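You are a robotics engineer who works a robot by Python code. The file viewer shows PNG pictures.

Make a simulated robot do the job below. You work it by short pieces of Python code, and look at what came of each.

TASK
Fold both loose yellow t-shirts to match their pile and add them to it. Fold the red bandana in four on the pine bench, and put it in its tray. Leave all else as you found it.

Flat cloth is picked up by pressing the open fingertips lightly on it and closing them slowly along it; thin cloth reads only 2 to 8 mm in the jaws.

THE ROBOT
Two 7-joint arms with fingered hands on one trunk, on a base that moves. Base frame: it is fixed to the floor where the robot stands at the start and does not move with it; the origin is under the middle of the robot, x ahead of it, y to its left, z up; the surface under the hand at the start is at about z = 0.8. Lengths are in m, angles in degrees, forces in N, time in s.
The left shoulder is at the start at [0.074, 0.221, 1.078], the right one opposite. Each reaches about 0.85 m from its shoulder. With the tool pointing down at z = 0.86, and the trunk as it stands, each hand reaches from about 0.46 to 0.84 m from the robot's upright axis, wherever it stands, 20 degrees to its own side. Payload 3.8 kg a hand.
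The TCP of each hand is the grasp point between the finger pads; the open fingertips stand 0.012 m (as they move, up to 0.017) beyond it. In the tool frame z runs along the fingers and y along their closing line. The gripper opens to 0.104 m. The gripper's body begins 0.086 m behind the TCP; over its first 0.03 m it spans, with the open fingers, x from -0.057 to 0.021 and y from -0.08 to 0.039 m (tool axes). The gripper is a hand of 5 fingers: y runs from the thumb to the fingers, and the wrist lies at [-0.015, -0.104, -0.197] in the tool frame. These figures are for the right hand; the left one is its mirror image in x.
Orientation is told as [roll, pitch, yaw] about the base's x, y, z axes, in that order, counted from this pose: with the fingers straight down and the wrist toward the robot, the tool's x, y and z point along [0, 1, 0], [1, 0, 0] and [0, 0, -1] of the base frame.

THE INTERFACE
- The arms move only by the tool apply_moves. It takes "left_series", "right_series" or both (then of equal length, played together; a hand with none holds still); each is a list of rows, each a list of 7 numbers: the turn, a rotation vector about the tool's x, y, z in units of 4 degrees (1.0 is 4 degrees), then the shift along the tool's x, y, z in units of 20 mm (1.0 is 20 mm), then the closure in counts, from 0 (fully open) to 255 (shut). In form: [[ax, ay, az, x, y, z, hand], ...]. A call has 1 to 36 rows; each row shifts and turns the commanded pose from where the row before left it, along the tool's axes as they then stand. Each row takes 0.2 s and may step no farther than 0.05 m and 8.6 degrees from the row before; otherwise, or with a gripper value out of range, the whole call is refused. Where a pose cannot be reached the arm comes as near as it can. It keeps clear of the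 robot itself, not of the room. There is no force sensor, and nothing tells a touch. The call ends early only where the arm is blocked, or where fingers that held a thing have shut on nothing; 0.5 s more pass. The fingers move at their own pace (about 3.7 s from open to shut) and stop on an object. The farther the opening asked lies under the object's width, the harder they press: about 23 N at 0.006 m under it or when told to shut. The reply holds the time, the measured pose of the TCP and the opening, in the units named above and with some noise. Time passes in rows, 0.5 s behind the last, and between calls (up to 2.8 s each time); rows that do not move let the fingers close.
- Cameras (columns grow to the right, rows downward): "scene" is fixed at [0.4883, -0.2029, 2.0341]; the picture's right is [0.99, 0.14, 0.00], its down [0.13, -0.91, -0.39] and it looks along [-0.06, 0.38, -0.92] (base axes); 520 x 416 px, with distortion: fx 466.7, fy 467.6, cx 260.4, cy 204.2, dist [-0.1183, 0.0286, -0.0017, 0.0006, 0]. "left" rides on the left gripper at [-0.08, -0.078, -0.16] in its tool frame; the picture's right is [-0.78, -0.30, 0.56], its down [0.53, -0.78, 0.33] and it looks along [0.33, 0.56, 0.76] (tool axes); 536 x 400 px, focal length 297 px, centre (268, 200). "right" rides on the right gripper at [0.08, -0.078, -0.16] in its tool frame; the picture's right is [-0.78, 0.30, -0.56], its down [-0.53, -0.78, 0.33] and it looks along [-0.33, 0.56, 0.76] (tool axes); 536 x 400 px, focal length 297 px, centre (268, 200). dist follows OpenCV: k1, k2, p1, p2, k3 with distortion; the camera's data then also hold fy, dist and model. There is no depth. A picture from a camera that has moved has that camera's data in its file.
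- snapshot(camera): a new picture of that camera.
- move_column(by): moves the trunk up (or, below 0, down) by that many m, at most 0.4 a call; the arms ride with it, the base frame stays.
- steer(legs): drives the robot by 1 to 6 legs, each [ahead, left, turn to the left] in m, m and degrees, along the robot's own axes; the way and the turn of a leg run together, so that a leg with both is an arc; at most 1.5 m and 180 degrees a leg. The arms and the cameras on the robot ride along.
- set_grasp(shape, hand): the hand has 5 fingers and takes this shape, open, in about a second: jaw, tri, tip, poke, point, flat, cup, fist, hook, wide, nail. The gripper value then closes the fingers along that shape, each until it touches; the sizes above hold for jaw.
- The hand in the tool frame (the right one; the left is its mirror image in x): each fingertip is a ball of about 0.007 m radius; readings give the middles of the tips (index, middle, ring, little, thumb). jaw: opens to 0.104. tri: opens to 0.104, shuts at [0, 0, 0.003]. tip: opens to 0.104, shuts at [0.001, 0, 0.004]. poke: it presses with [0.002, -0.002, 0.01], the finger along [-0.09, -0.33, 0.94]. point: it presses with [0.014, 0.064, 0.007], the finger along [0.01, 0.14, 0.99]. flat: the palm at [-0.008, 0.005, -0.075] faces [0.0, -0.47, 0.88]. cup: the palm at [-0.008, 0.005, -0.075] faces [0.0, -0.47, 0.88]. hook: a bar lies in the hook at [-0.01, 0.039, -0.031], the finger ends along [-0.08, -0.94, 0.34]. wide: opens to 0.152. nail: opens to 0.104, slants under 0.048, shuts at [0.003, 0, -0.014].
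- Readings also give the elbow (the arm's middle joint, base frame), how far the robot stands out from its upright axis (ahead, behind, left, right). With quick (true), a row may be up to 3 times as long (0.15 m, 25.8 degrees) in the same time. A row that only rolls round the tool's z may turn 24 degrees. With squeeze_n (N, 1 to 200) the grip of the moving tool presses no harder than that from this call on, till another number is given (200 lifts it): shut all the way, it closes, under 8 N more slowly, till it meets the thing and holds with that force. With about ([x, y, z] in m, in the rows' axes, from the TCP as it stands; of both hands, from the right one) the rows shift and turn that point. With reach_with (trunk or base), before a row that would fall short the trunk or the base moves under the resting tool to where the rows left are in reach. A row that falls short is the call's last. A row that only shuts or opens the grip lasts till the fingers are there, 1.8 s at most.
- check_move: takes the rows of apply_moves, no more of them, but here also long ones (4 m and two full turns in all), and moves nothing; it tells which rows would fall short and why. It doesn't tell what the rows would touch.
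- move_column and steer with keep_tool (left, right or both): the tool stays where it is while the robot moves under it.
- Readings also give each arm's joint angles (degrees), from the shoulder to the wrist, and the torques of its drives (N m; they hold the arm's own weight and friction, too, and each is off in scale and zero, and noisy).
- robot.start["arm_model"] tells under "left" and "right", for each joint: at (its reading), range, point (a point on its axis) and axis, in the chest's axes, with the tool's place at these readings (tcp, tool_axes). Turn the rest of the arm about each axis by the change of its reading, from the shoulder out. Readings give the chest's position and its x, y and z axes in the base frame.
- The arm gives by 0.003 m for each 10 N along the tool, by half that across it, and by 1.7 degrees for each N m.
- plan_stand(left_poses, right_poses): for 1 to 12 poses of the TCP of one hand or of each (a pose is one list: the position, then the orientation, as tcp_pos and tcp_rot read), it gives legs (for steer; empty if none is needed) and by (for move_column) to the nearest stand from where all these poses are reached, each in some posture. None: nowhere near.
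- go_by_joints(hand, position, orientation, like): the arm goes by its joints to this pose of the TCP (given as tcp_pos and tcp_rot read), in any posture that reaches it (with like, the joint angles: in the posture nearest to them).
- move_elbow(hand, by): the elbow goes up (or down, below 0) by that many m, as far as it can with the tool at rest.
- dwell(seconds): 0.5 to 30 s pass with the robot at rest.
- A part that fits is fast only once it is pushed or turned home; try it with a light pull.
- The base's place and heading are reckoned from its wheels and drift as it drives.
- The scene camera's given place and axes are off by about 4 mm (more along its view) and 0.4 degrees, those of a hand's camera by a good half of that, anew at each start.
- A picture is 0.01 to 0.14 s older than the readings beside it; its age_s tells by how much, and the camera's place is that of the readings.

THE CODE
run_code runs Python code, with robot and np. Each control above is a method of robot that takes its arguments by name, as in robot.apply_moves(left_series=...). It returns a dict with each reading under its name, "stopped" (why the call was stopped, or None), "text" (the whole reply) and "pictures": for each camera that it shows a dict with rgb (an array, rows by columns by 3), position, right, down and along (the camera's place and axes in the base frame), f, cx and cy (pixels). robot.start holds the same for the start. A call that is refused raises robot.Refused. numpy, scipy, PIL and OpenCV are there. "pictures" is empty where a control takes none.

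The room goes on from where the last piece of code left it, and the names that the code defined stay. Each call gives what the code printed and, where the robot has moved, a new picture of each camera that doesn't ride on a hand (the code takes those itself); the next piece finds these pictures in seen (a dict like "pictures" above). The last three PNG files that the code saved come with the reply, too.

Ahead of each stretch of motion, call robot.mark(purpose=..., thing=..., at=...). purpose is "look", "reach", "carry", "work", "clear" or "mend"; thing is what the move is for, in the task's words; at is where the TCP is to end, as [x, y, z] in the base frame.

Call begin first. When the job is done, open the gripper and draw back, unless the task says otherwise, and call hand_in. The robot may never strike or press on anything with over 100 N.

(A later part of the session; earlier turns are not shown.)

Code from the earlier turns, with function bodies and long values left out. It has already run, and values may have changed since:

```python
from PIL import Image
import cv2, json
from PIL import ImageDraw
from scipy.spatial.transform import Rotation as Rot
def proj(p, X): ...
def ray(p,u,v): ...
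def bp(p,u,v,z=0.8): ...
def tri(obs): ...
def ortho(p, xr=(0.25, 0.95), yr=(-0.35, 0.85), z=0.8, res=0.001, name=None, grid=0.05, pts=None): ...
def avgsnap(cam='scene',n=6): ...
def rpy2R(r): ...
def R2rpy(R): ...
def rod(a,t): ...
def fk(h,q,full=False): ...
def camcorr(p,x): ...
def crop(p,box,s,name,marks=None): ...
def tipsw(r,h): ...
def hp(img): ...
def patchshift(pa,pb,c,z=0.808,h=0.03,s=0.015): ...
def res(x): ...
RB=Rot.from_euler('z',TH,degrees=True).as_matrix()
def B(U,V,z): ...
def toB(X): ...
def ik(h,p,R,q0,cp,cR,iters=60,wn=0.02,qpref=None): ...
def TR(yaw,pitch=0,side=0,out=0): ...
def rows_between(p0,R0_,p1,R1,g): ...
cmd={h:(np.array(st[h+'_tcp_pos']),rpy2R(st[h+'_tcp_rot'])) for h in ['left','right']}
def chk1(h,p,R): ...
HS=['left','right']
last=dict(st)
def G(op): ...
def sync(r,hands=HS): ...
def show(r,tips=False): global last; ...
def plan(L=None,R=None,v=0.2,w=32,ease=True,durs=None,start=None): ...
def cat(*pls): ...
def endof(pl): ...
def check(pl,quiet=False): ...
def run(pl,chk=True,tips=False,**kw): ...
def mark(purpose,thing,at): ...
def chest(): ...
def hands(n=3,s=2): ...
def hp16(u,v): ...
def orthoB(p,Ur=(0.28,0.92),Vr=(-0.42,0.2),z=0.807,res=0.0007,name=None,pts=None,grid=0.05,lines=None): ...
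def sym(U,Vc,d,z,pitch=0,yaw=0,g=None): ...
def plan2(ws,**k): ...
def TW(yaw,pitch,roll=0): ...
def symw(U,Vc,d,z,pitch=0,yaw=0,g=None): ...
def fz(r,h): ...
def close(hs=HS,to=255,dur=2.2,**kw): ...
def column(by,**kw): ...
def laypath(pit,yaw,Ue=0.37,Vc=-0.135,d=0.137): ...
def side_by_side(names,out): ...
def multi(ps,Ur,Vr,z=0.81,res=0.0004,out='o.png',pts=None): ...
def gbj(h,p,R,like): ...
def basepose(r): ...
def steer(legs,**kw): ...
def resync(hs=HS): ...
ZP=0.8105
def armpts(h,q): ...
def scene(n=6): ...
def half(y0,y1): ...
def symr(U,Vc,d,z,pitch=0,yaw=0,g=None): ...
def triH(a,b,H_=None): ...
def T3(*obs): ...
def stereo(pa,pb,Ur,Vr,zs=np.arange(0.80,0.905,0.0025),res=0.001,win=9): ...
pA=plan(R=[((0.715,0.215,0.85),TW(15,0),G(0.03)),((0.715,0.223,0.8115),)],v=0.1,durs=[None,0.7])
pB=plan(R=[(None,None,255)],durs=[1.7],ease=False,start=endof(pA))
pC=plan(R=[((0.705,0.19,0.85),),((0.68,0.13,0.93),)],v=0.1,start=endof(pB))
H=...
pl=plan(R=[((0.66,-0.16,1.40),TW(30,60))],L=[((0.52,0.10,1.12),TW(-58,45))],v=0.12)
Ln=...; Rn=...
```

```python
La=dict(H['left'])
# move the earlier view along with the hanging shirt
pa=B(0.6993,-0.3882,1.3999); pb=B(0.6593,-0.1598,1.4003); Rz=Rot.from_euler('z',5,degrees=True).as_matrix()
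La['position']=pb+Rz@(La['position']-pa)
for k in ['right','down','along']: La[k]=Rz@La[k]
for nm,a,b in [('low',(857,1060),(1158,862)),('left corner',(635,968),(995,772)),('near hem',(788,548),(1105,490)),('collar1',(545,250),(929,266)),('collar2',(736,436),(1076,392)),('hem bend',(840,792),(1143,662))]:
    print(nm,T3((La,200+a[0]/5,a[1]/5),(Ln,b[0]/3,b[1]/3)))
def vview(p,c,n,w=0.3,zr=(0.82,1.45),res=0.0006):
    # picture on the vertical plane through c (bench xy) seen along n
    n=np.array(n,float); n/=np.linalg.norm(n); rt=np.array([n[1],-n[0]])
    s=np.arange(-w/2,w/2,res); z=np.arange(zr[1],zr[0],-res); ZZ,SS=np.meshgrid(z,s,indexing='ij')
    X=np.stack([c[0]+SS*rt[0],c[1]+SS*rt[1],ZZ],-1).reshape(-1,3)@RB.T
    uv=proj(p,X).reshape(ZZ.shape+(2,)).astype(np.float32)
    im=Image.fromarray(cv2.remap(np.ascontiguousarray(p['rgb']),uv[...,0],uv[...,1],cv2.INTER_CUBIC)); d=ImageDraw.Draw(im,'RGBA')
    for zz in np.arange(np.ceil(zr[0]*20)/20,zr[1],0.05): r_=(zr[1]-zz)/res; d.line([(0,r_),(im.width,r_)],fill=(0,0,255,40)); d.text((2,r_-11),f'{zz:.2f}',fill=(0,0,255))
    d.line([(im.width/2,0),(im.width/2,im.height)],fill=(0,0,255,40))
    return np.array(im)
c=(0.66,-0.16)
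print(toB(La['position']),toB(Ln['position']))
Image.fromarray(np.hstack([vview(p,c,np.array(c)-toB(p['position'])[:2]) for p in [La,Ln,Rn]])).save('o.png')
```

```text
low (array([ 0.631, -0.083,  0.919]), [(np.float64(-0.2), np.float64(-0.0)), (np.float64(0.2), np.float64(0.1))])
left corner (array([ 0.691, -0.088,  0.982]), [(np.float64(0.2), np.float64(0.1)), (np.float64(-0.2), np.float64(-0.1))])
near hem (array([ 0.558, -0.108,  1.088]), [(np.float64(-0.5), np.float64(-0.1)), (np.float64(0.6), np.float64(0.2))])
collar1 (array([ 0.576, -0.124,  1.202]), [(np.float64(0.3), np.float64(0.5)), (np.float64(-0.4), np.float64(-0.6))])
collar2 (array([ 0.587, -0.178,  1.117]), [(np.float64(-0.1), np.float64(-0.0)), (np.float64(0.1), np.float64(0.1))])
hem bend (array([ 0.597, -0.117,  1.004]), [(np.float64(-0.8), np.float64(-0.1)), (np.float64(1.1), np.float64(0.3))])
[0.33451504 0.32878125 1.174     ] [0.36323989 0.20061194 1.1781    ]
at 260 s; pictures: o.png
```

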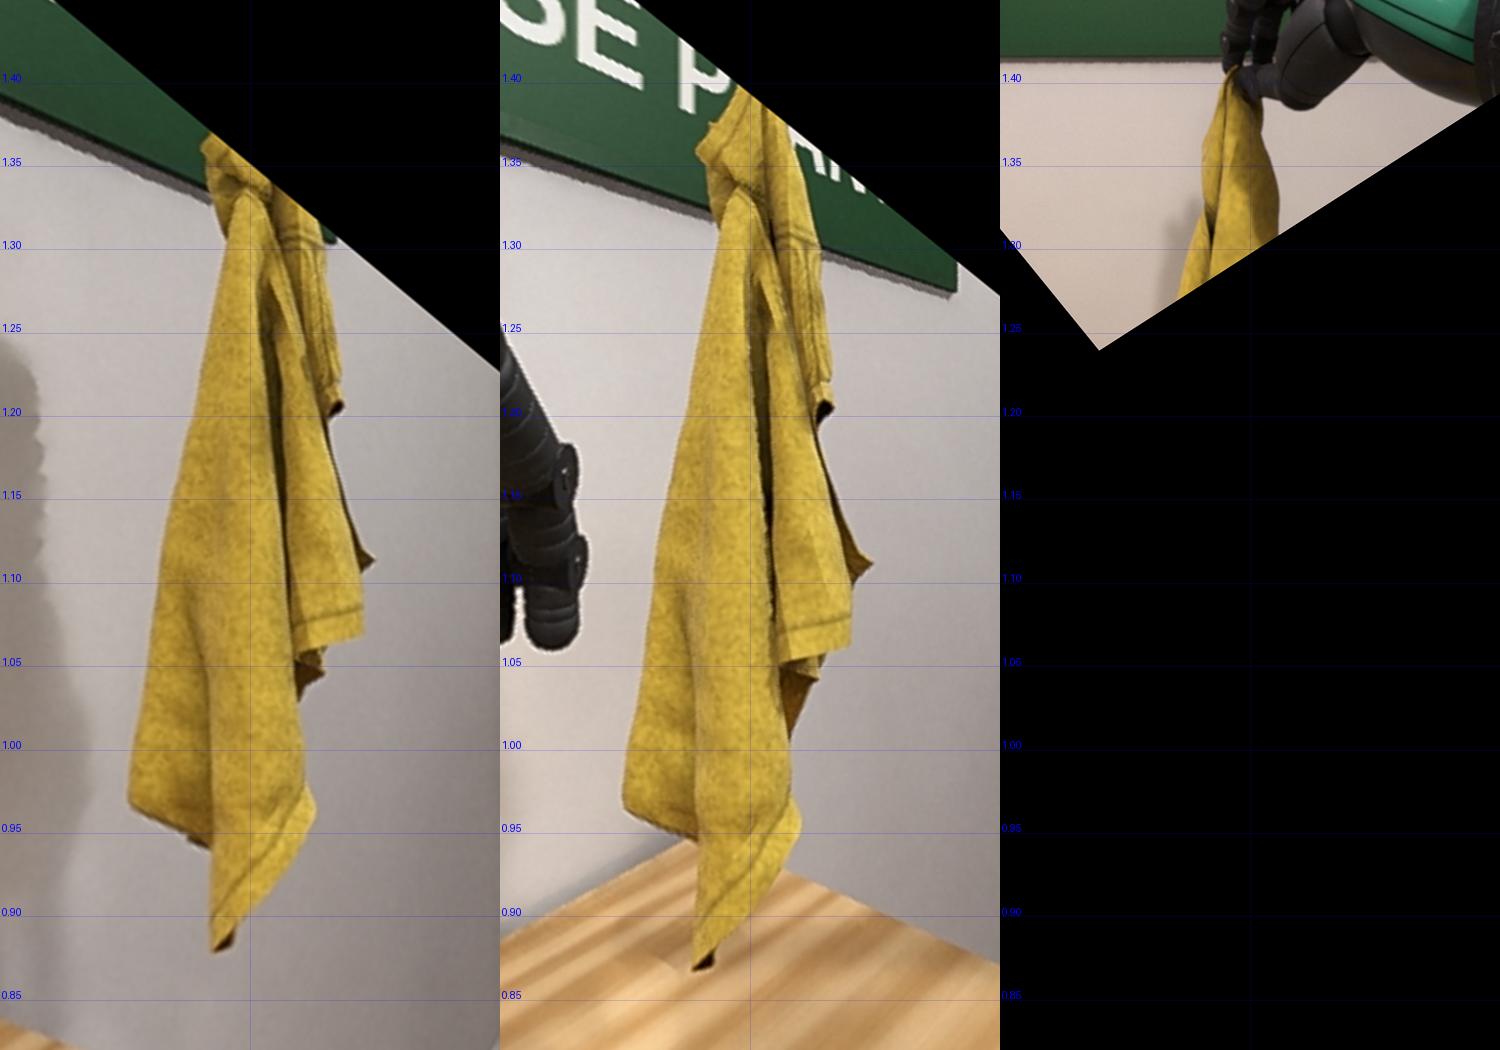

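```python
def HS_(hand,heading,down=0):
    """sideways pinch: fingers' line horizontal, index finger on top"""
    a=np.array([np.cos(np.radians(heading))*np.cos(np.radians(down)),np.sin(np.radians(heading))*np.cos(np.radians(down)),-np.sin(np.radians(down))])
    y=np.array([-np.sin(np.radians(heading)),np.cos(np.radians(heading)),0])*(1 if hand=='left' else -1)
    return RB@np.stack([np.cross(y,a),y,a],1)
mark('reach','yellow t-shirt (hem corner)',(0.66,-0.13,1.075))
pl=plan(R=[((0.71,-0.16,1.40),TW(-32,60))],L=[((0.55,-0.04,1.09),HS_('left',-36,15),G(0.045))],v=0.12,w=25)
if check(pl):
    r=run(pl); r=robot.dwell(seconds=1.5)
    for h in HS: print(armpts(h,last[h+'_joint angles']))
    S=scene(); Lb=avgsnap('left',2); Rn=avgsnap('right',3); crop(S,(300,200,500,416),5,'c.png'); crop(Lb,(0,0,536,400),3,'b.png')
```

```text
check 24 rows: every row is in reach
t 264.9 stopped None chest [0.0591, -0.086, 1.0871] base [0.027, -0.0939, 10.6]
  left B [ 0.5502 -0.0403  1.0897] err mm [ 0.2 -0.3 -0.3] deg [ 0.1 -0.2 -0.1] gap 0.0438 q [48.9, 13.0, -34.1, 136.2, -15.5, -95.2, 114.1] tq [10.78, -0.75, 3.24, 3.59, -0.52, 1.01, 0.04]
  right B [ 0.7094 -0.16    1.4004] err mm [-0.6  0.   0.4] deg [ 0.   0.4 -0.1] gap 0.0053 q [141.7, -4.6, -93.4, 40.1, 28.5, -79.9, 66.3] tq [15.62, 2.52, 1.22, -1.67, -1.24, 0.65, 0.0]
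[[ 0.081  0.125  1.078]
 [ 0.271  0.175  0.86 ]
 [ 0.331 -0.01   1.126]]
[[ 0.08  -0.317  1.078]
 [ 0.306 -0.265  1.258]
 [ 0.512 -0.056  1.409]]
at 266 s; pictures: scene, c.png, b.png
```

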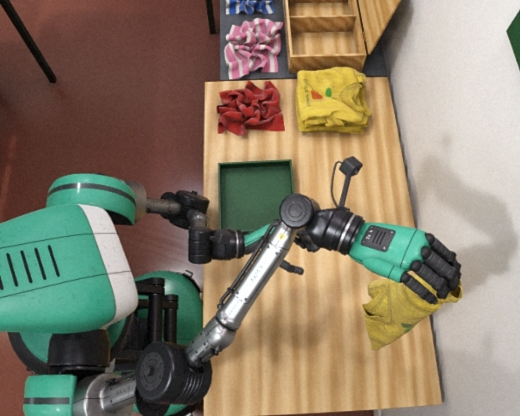

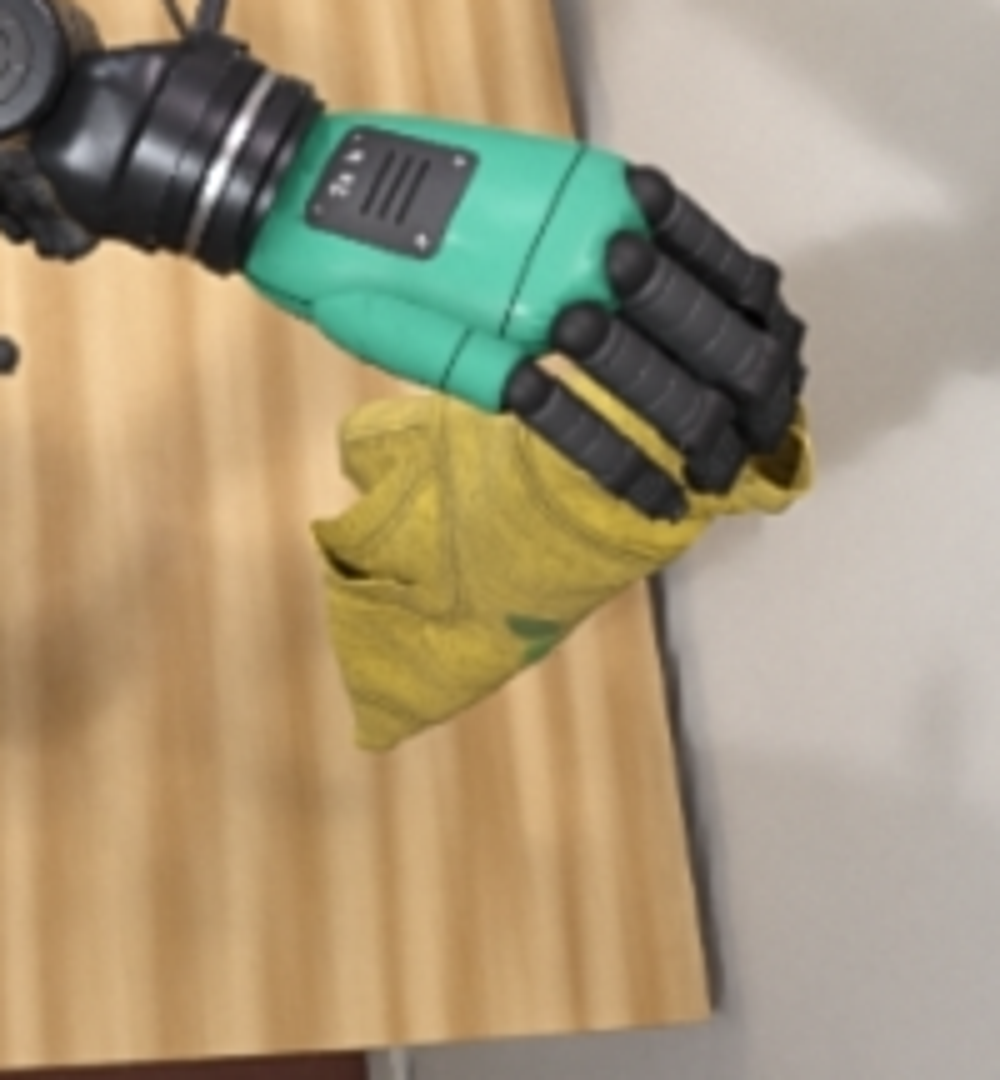

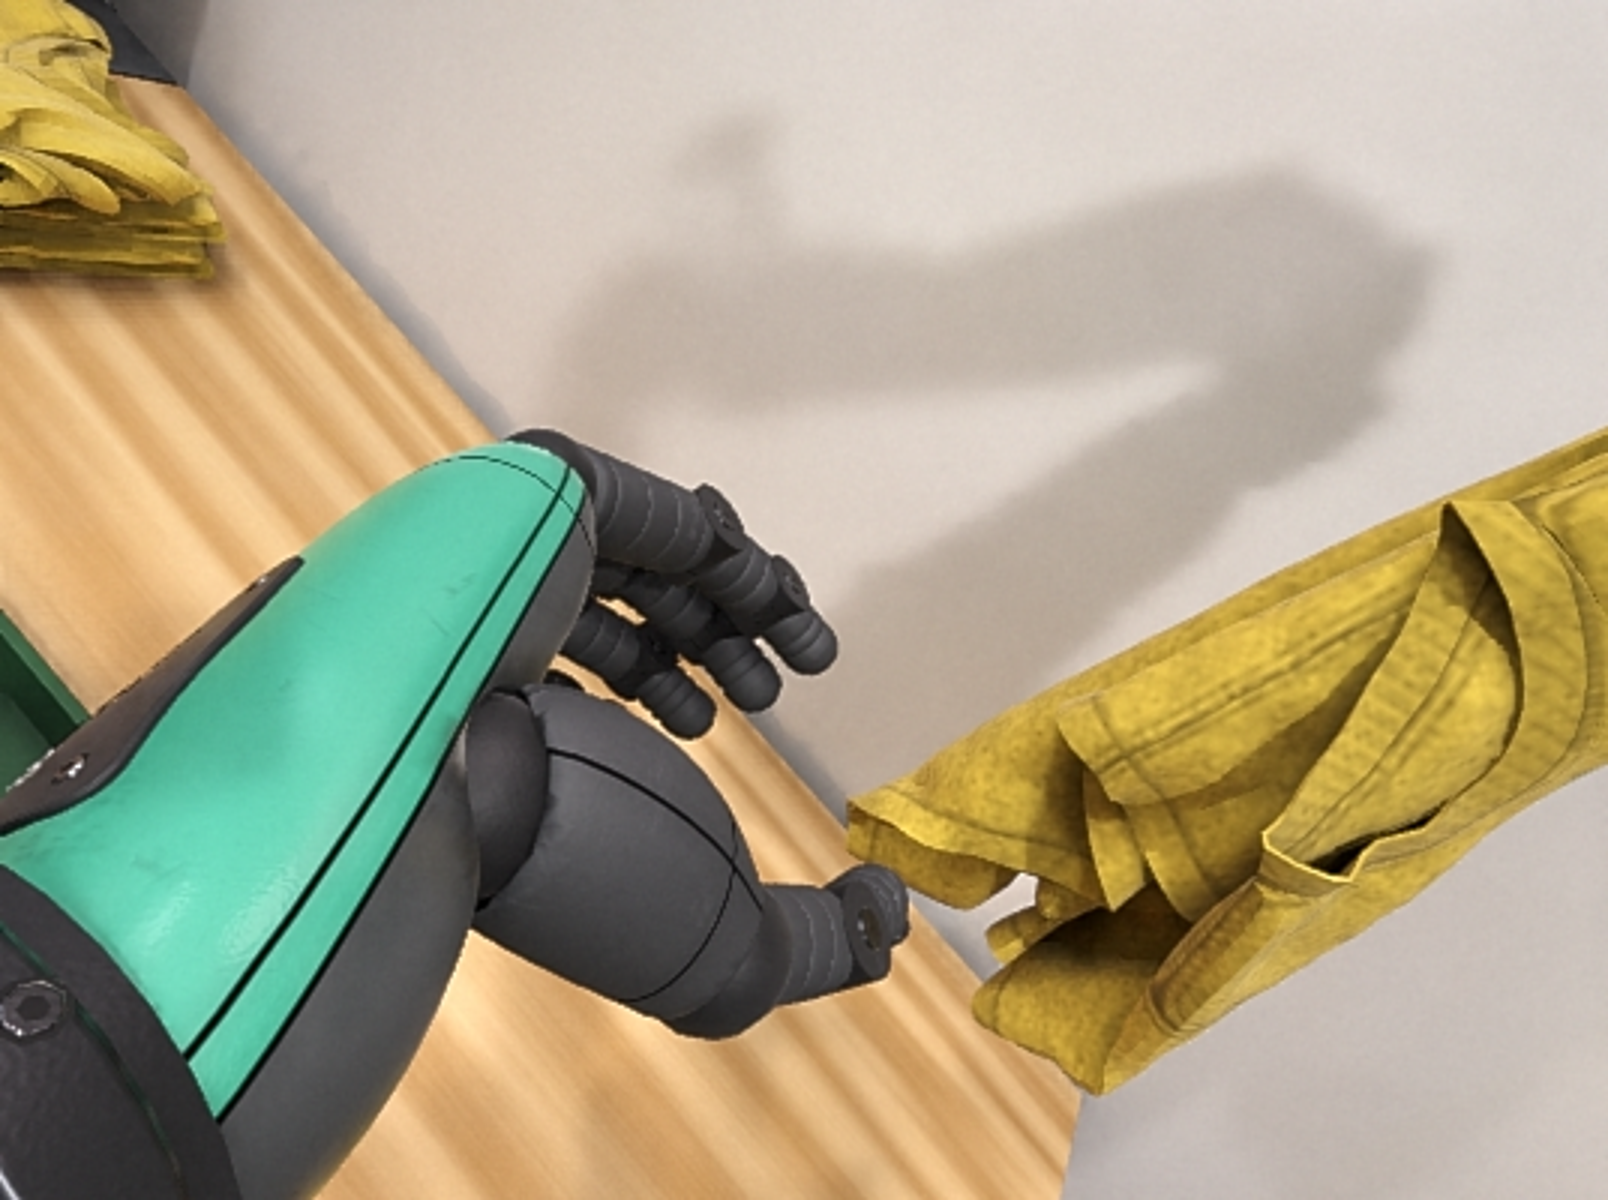

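```python
print(np.round(toB(Lb['position']),3),[np.round(toB(bp(Lb,1090/3-.5,768/3-.5,z)),3) for z in (1.06,1.066,1.072)])
r=robot.move_elbow(hand='left',by=0.13); show(r); print(armpts('left',last['left_joint angles']))
Lb=avgsnap('left',2)
A=toB(bp(Lb,1090/3-.5,768/3-.5,1.066))
hd=-40; av=np.array([np.cos(np.radians(hd)),np.sin(np.radians(hd)),0])
pl=plan(L=[(tuple(A-0.065*av+[0,0,0.022]),HS_('left',hd,10),G(0.05))],v=0.1)
if check(pl):
    r=run(pl); print(armpts('left',last['left_joint angles']))
    Lc=avgsnap('left',2); S=scene(); crop(Lb,(260,150,536,380),4,'a.png'); crop(Lc,(260,150,536,380),4,'b.png')
```

```text
[ 0.396 -0.023  1.208] [array([ 0.714, -0.121,  1.06 ]), array([ 0.701, -0.117,  1.066]), array([ 0.688, -0.113,  1.072])]
t 267.9 stopped None chest [0.0588, -0.086, 1.0878] base [0.027, -0.0939, 10.6]
  left B [ 0.5503 -0.04    1.0896] err mm [ 0.3 -0.  -0.4] deg [ 0.  -0.   0.1] gap 0.0438 q [78.3, 39.2, -58.2, 136.1, 7.2, -97.7, 147.6] tq [11.26, 0.8, 6.53, 1.09, -0.92, 0.46, 0.04]
  right B [ 0.7094 -0.1595  1.4007] err mm [-0.6  0.5  0.7] deg [-0.1  0.4 -0.1] gap 0.0053 q [141.6, -4.5, -93.5, 40.3, 28.4, -79.9, 66.5] tq [14.65, 3.26, 0.91, -1.39, -1.3, 0.52, 0.06]
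[[ 0.081  0.125  1.079]
 [ 0.308  0.29   0.993]
 [ 0.331 -0.01   1.126]]
check 8 rows: every row is in reach
t 270.2 stopped None chest [0.059, -0.0861, 1.0868] base [0.027, -0.0939, 10.6]
  left B [ 0.6497 -0.0744  1.0886] err mm [ 0.1 -0.6  0.6] deg [ 0.2  0.1 -0.1] gap 0.0488 q [79.2, 32.5, -60.2, 115.2, 2.6, -77.2, 148.3] tq [13.19, 0.25, 7.15, 2.42, -0.89, 0.48, 0.06]
  right B [ 0.7091 -0.1597  1.4009] err mm [-0.9  0.3  0.9] deg [-0.1  0.4 -0.1] gap 0.0053 q [141.8, -4.6, -93.4, 40.1, 28.4, -79.9, 66.3] tq [14.73, 2.82, 1.04, -1.34, -1.27, 0.59, 0.05]
[[ 0.081  0.125  1.078]
 [ 0.326  0.26   0.988]
 [ 0.431 -0.027  1.109]]
at 270 s; pictures: scene, a.png, b.png
```

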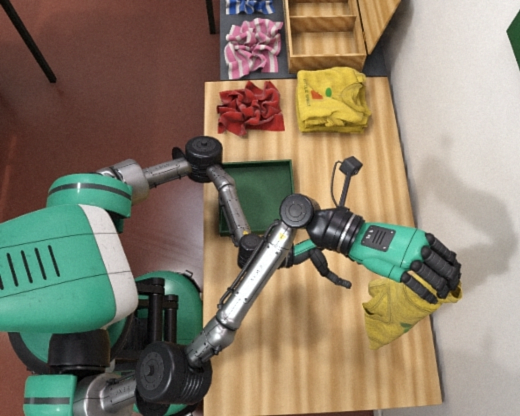

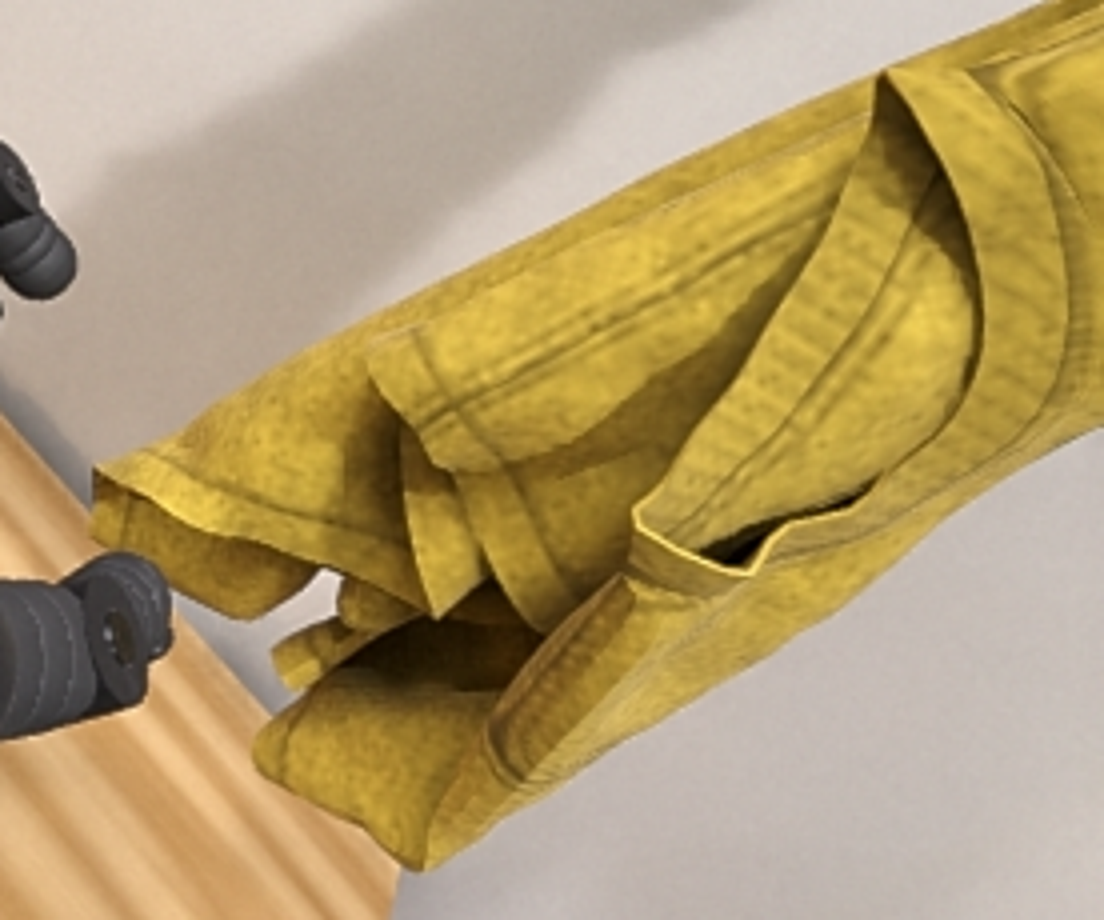

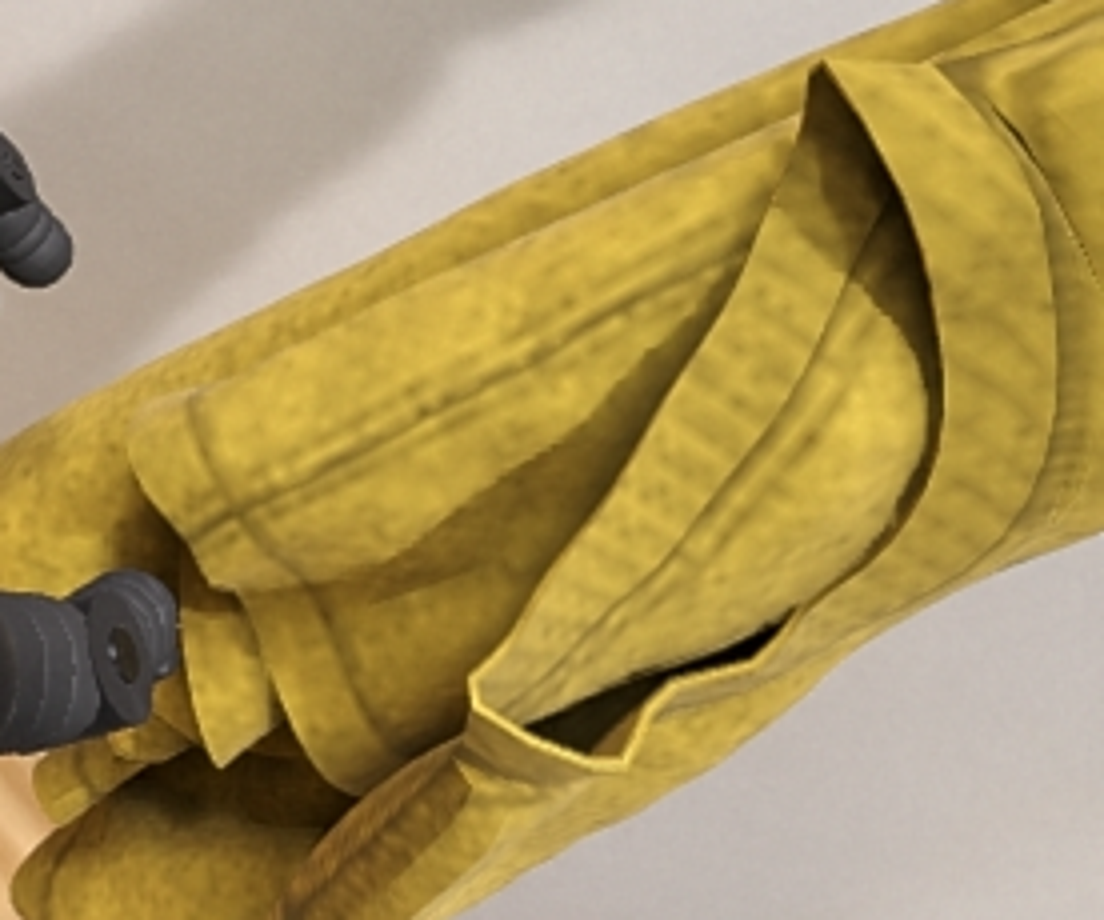

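```python
P_={}
for nm,a,b in [('cross',(450,408),(237,512)),('seam end',(415,425),(187,540)),('left',(365,350),(130,425)),('right',(437,468),(212,587)),('collar1',(890,70),(822,63)),('collar2',(635,510),(472,675)),('inner tip',(437,617),(220,768)),('hem2',(545,633),(355,795))]:
    P_[nm]=T3((Lb,260+a[0]/4,150+a[1]/4),(Lc,260+b[0]/4,150+b[1]/4)); X=P_[nm][0]
    print(nm,P_[nm],'tool',np.round((B(*X)-cmd['left'][0])@cmd['left'][1],3))
Ld=avgsnap('left',1); print(np.abs(Ld['rgb'].astype(int)-Lc['rgb']).mean())
```

```text
cross (array([ 0.673, -0.11 ,  1.089]), [(np.float64(0.7), np.float64(0.3)), (np.float64(-0.9), np.float64(-0.5))]) tool [-0.008 -0.013  0.04 ]
seam end (array([ 0.664, -0.106,  1.083]), [(np.float64(0.6), np.float64(0.4)), (np.float64(-0.8), np.float64(-0.6))]) tool [-0.001 -0.015  0.032]
left (array([ 0.686, -0.089,  1.077]), [(np.float64(0.4), np.float64(0.4)), (np.float64(-0.5), np.float64(-0.5))]) tool [0.004 0.012 0.039]
right (array([ 0.671, -0.119,  1.076]), [(np.float64(-0.0), np.float64(-0.0)), (np.float64(0.1), np.float64(0.0))]) tool [ 0.004 -0.021  0.047]
collar1 (array([ 0.698, -0.109,  1.205]), [(np.float64(-0.0), np.float64(0.3)), (np.float64(0.0), np.float64(-0.5))]) tool [-0.126  0.004  0.038]
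collar2 (array([ 0.65 , -0.142,  1.114]), [(np.float64(0.4), np.float64(0.0)), (np.float64(-0.5), np.float64(-0.1))]) tool [-0.033 -0.052  0.039]
inner tip (array([ 0.681, -0.157,  1.041]), [(np.float64(0.3), np.float64(0.1)), (np.float64(-0.4), np.float64(-0.2))]) tool [ 0.033 -0.044  0.084]
hem2 (array([ 0.679, -0.173,  1.063]), [(np.float64(0.4), np.float64(0.1)), (np.float64(-0.4), np.float64(-0.2))]) tool [ 0.01  -0.057  0.089]
2.10324315920398
at 270 s; pictures: none, as the robot has not moved
```

```python
def toolpt(h,d): return tuple(toB(cmd[h][0]+cmd[h][1]@np.array(d)))
p1=plan(L=[(toolpt('left',(-0.014,-0.005,0.02)),None,G(0.046)),(toolpt('left',(-0.014,-0.005,0.05)),)],v=0.05)
r=run(p1); Ld=avgsnap('left',2); crop(Ld,(200,120,476,350),4,'a.png')
r=close(['left'],dur=1.9); Le=avgsnap('left',2); crop(Le,(200,120,476,350),4,'b.png')
```

```text
t 272.7 stopped None chest [0.059, -0.086, 1.0869] base [0.027, -0.0939, 10.6]
  left B [ 0.686  -0.111   1.0929] err mm [ 0.  -0.2 -0.2] deg [ 0.2  0.1 -0.1] gap 0.0458 q [82.7, 23.8, -62.1, 103.3, 1.2, -74.4, 147.9] tq [15.07, -0.62, 7.25, 2.49, -0.93, 0.47, 0.07]
  right B [ 0.7092 -0.1596  1.4009] err mm [-0.8  0.4  0.9] deg [-0.1  0.4 -0.1] gap 0.0053 q [141.7, -4.6, -93.4, 40.2, 28.4, -79.9, 66.3] tq [15.12, 2.56, 0.94, -1.51, -1.28, 0.54, 0.05]
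t 275.9 stopped None chest [0.0591, -0.086, 1.0869] base [0.027, -0.0939, 10.6]
  left B [ 0.686  -0.111   1.0928] err mm [ 0.  -0.2 -0.3] deg [ 0.2  0.1 -0.1] gap 0.0055 q [82.7, 23.8, -62.1, 103.3, 1.2, -74.4, 147.9] tq [14.82, -0.65, 7.23, 2.42, -0.95, 0.47, 0.11]
     tips [[-0.0064, 0.0097, 0.0038], [0.0109, 0.0071, 0.0029], [0.0277, 0.0049, -0.0001], [0.0431, 0.0062, -0.0115], [-0.001, -0.0036, -0.0001]]
  right B [ 0.7094 -0.1595  1.4006] err mm [-0.6  0.5  0.6] deg [-0.1  0.4 -0.1] gap 0.0053 q [141.7, -4.6, -93.4, 40.2, 28.4, -79.9, 66.3] tq [15.22, 2.86, 1.05, -1.62, -1.28, 0.57, 0.01]
     tips [[0.0072, 0.0111, 0.004], [-0.0108, 0.0083, 0.0026], [-0.0267, 0.0051, -0.0006], [-0.0417, 0.0058, -0.0118], [-0.0005, 0.0008, -0.001]]
at 276 s; pictures: scene, a.png, b.png
```

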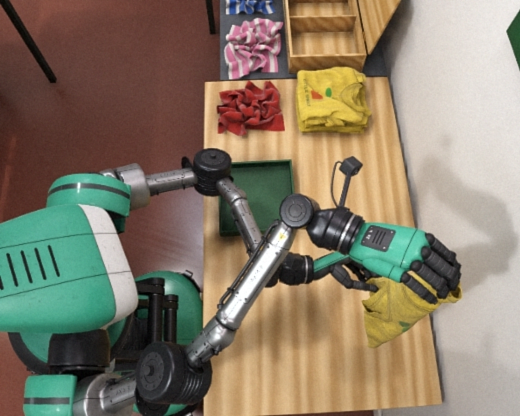

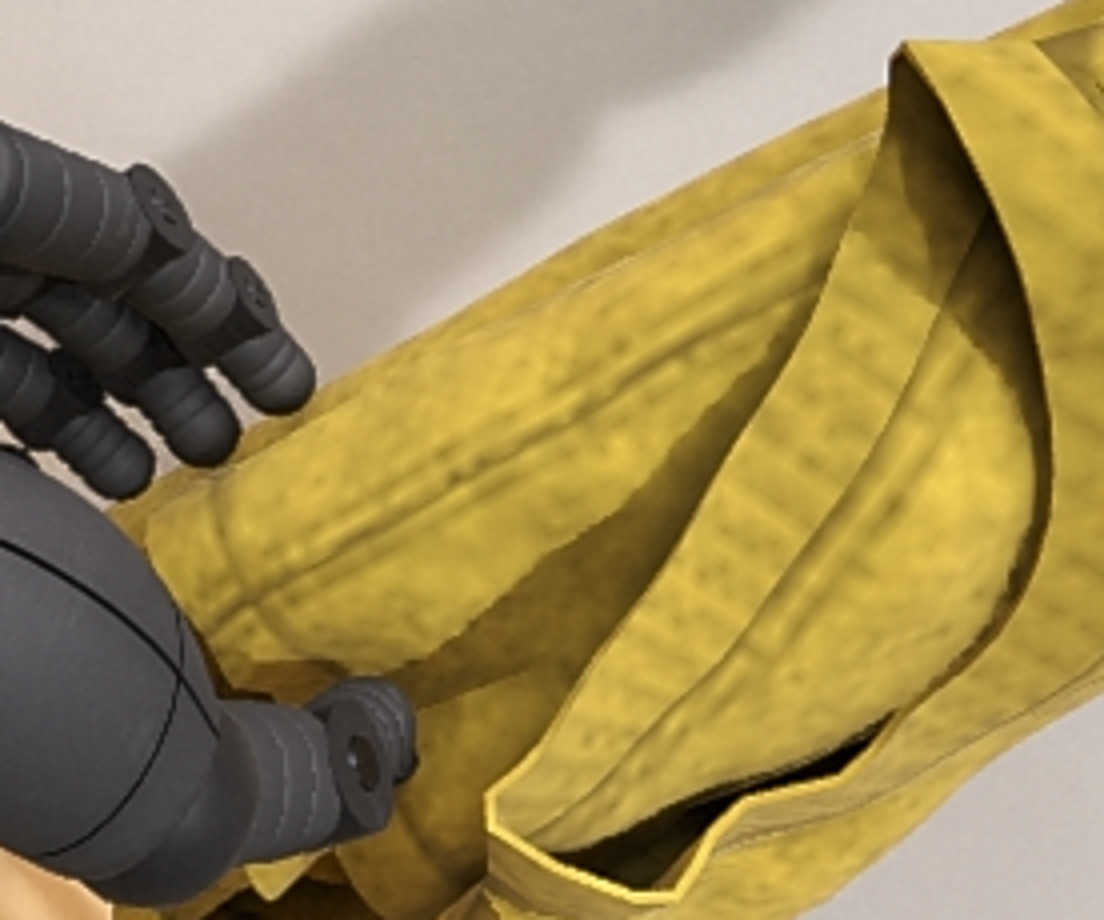

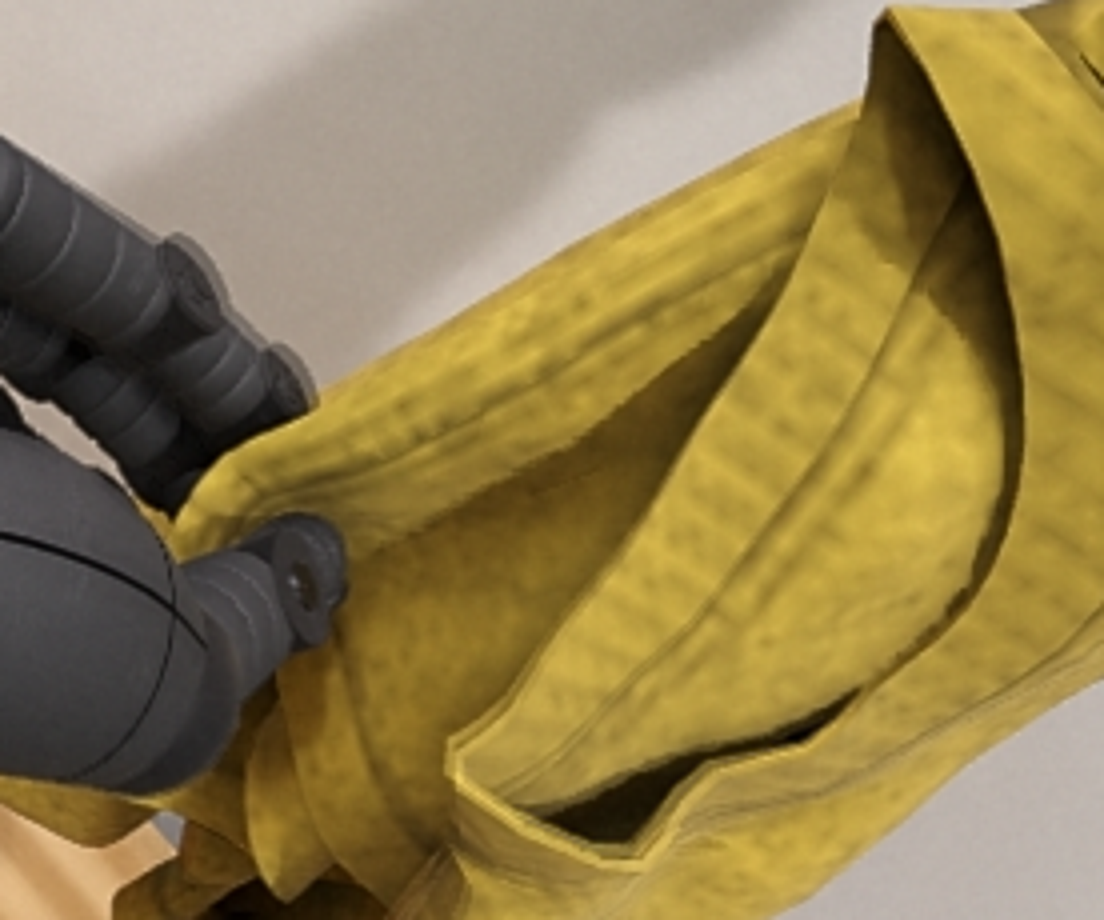

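```python
mark('work','yellow t-shirt (hang from hem corner)',(0.68,-0.06,1.37))
def slerp(Ra,Rb,s): return Ra@Rot.from_rotvec(s*Rot.from_matrix(Ra.T@Rb).as_rotvec()).as_matrix()
La_=cmd['left'][1]; Lz=TW(-35,55)
p1=plan(R=[((0.70,-0.27,1.33),TW(5,55)),((0.68,-0.29,1.21),TW(25,48)),((0.67,-0.22,1.13),TW(30,45))],L=[((0.675,-0.07,1.13),slerp(La_,Lz,0.35)),((0.67,-0.04,1.28),slerp(La_,Lz,0.75)),((0.68,-0.06,1.37),Lz)],v=0.15,w=32)
p2=plan(R=[(None,None,G(0.045)),((0.56,-0.33,1.10),TW(45,45))],L=[(None,),(None,)],durs=[1.2,None],v=0.15,start=endof(p1))
if check(cat(p1,p2)):
    r=run(p1); r=run(p2); r=robot.dwell(seconds=1.5)
    for h in HS: print(armpts(h,last[h+'_joint angles']))
    S=scene(); Ra=avgsnap('right',3); Ln=avgsnap('left',2); crop(S,(280,150,500,390),5,'c.png'); crop(Ra,(0,0,536,400),3,'b.png')
```

```text
check 34 rows: every row is in reach
t 280.6 stopped None chest [0.0585, -0.0863, 1.0883] base [0.027, -0.0939, 10.6]
  left B [ 0.6801 -0.0604  1.3698] err mm [ 0.1 -0.4 -0.2] deg [ 0.  0. -0.] gap 0.0022 q [131.8, 33.3, -77.7, 73.1, 83.7, -33.4, 20.1] tq [14.38, -0.66, 6.69, -0.94, -0.28, 1.28, 0.22]
  right B [ 0.6693 -0.2193  1.1304] err mm [-0.7  0.7  0.4] deg [-0.3  0.1 -0.2] gap 0.0053 q [118.1, 58.8, -89.6, 104.1, 60.2, -24.7, 40.4] tq [13.59, -2.22, 6.48, -0.53, -0.33, 0.92, -0.01]
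t 286.7 stopped None chest [0.0585, -0.0863, 1.0883] base [0.027, -0.0939, 10.6]
  left B [ 0.6801 -0.06    1.3694] err mm [ 0.1 -0.  -0.6] deg [-0.   0.1 -0.1] gap 0.0022 q [131.8, 33.3, -77.8, 73.2, 83.6, -33.3, 20.3] tq [14.79, -1.2, 6.79, -1.24, -0.21, 1.18, 0.17]
  right B [ 0.5596 -0.3298  1.1003] err mm [-0.4  0.2  0.3] deg [-0.4  0.  -0. ] gap 0.0422 q [108.5, 87.5, -81.5, 113.4, 139.0, -27.6, -42.1] tq [8.22, -1.97, 5.8, 0.05, 0.43, 1.06, -0.02]
[[0.081 0.125 1.08 ]
 [0.305 0.261 1.212]
 [0.506 0.078 1.397]]
[[ 0.08  -0.317  1.08 ]
 [ 0.12  -0.608  1.088]
 [ 0.419 -0.492  1.165]]
at 288 s; pictures: scene, c.png, b.png
```

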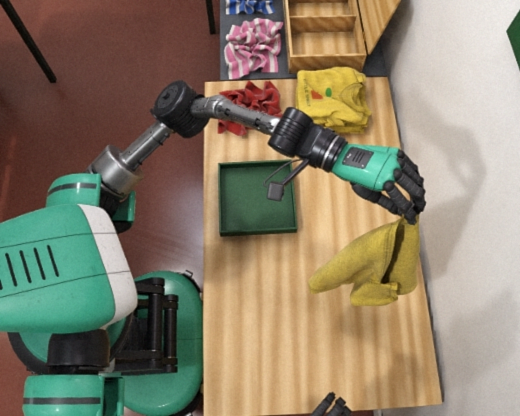

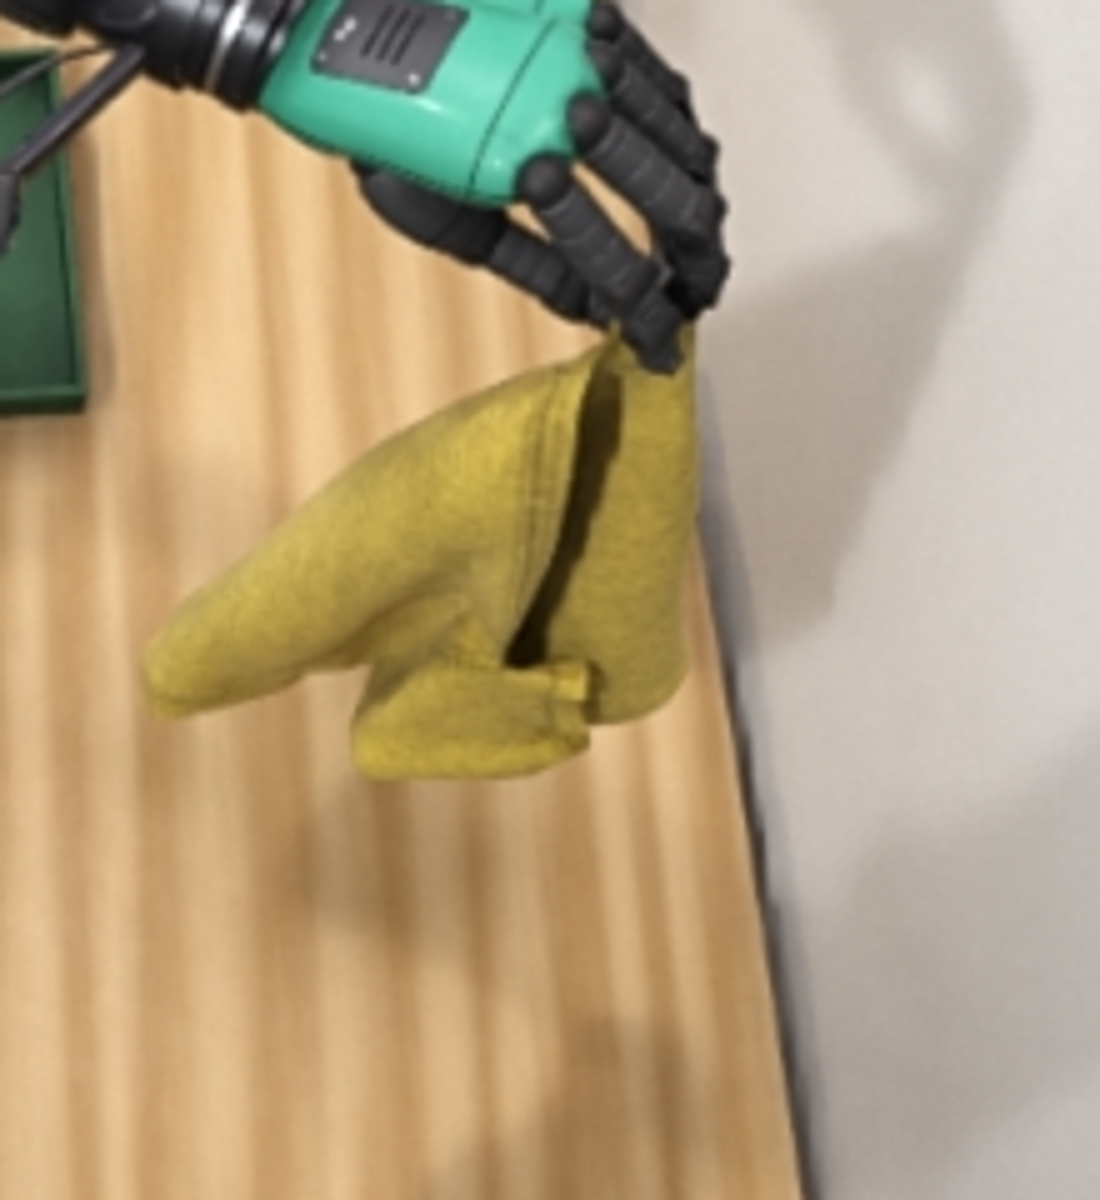

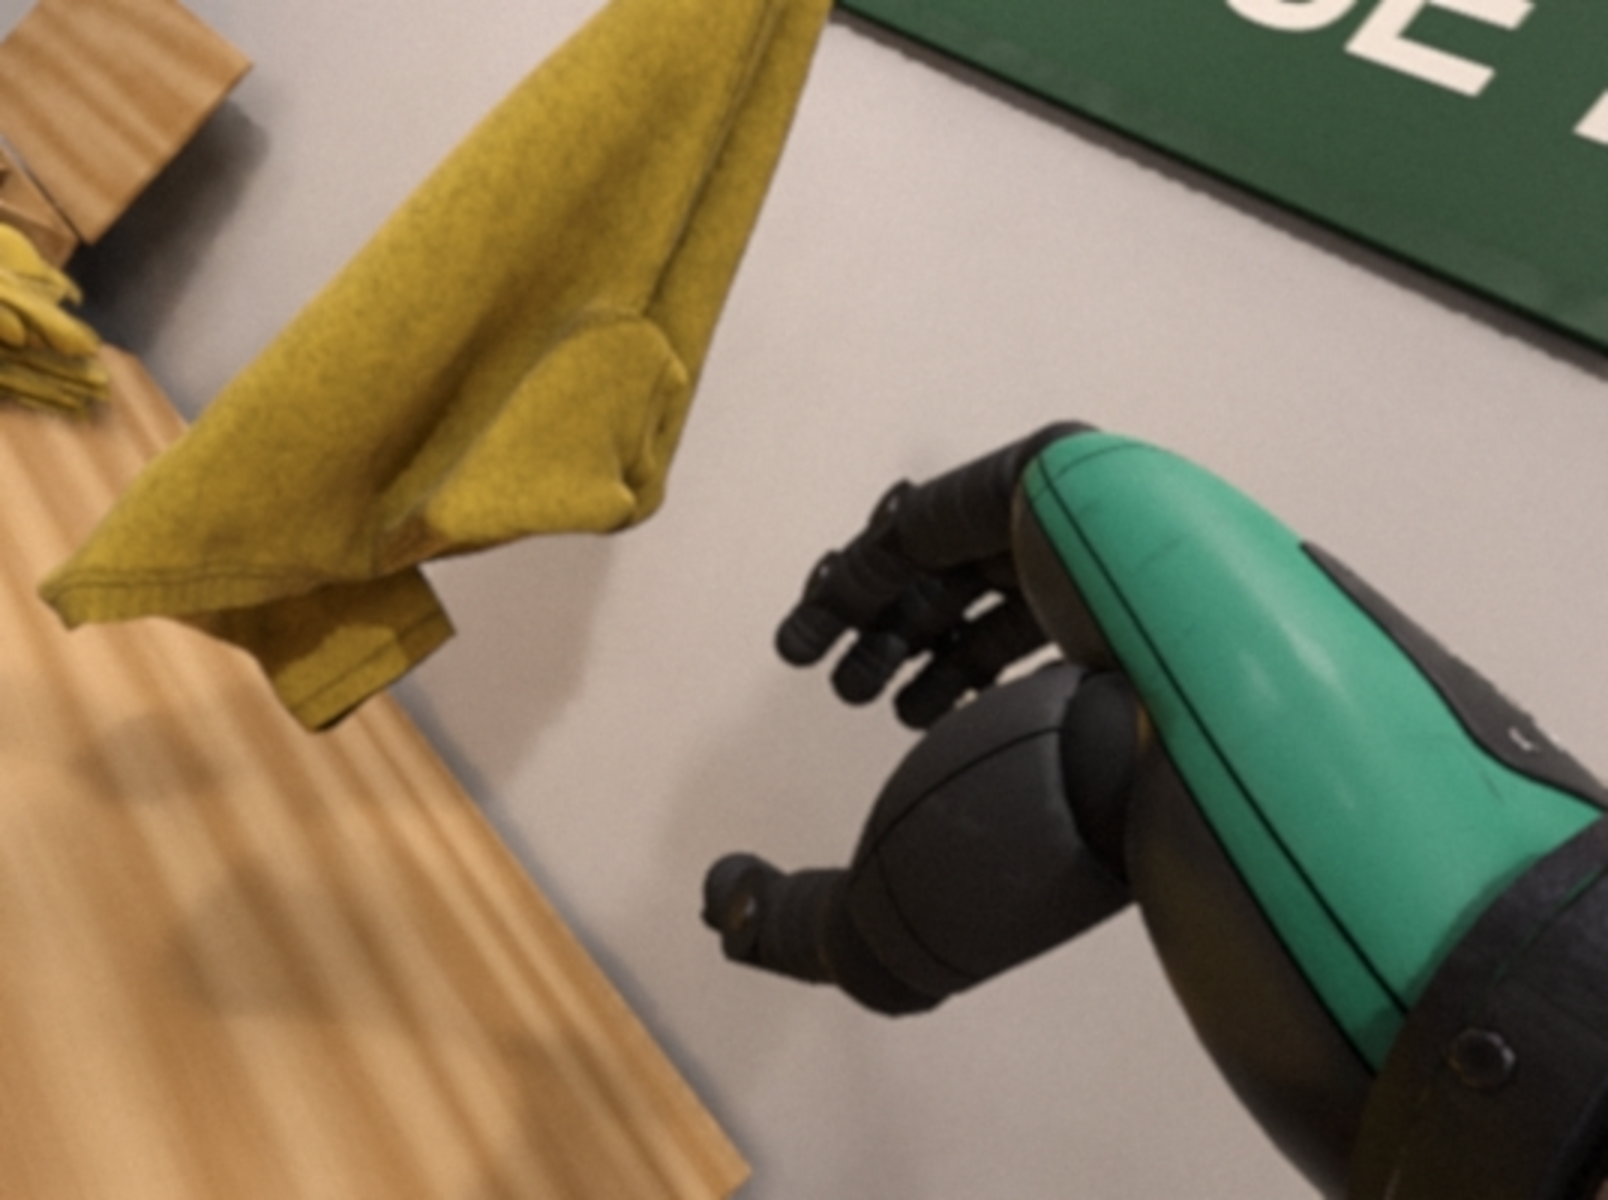

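```python
import inspect
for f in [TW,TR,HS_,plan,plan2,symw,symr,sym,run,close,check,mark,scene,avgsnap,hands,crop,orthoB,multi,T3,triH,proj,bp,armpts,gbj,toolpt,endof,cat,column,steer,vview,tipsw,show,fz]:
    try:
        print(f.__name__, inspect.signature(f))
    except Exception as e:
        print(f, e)
S=scene(4)
from PIL import Image
Image.fromarray(S['rgb'].astype(np.uint8)).resize((1040,832),Image.LANCZOS).save('s.png')
H=hands()
print(type(H))
```

```text
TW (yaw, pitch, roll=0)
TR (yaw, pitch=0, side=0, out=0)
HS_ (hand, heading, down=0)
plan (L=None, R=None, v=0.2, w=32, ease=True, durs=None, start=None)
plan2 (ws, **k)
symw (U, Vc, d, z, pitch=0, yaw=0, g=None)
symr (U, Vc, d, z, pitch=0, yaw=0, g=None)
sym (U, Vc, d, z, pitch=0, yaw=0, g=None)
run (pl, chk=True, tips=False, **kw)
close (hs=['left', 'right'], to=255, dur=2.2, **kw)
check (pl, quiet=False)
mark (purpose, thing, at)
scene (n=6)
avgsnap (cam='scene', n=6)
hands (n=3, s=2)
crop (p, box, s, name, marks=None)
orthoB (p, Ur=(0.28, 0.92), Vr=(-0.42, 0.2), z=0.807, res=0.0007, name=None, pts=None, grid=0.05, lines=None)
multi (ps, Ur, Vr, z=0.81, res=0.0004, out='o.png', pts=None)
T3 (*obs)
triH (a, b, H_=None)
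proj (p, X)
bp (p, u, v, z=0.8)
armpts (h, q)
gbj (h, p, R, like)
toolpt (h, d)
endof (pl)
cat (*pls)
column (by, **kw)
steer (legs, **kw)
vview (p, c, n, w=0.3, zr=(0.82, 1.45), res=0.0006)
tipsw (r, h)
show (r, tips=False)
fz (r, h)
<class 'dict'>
at 288 s; pictures: s.png, hands.png
```

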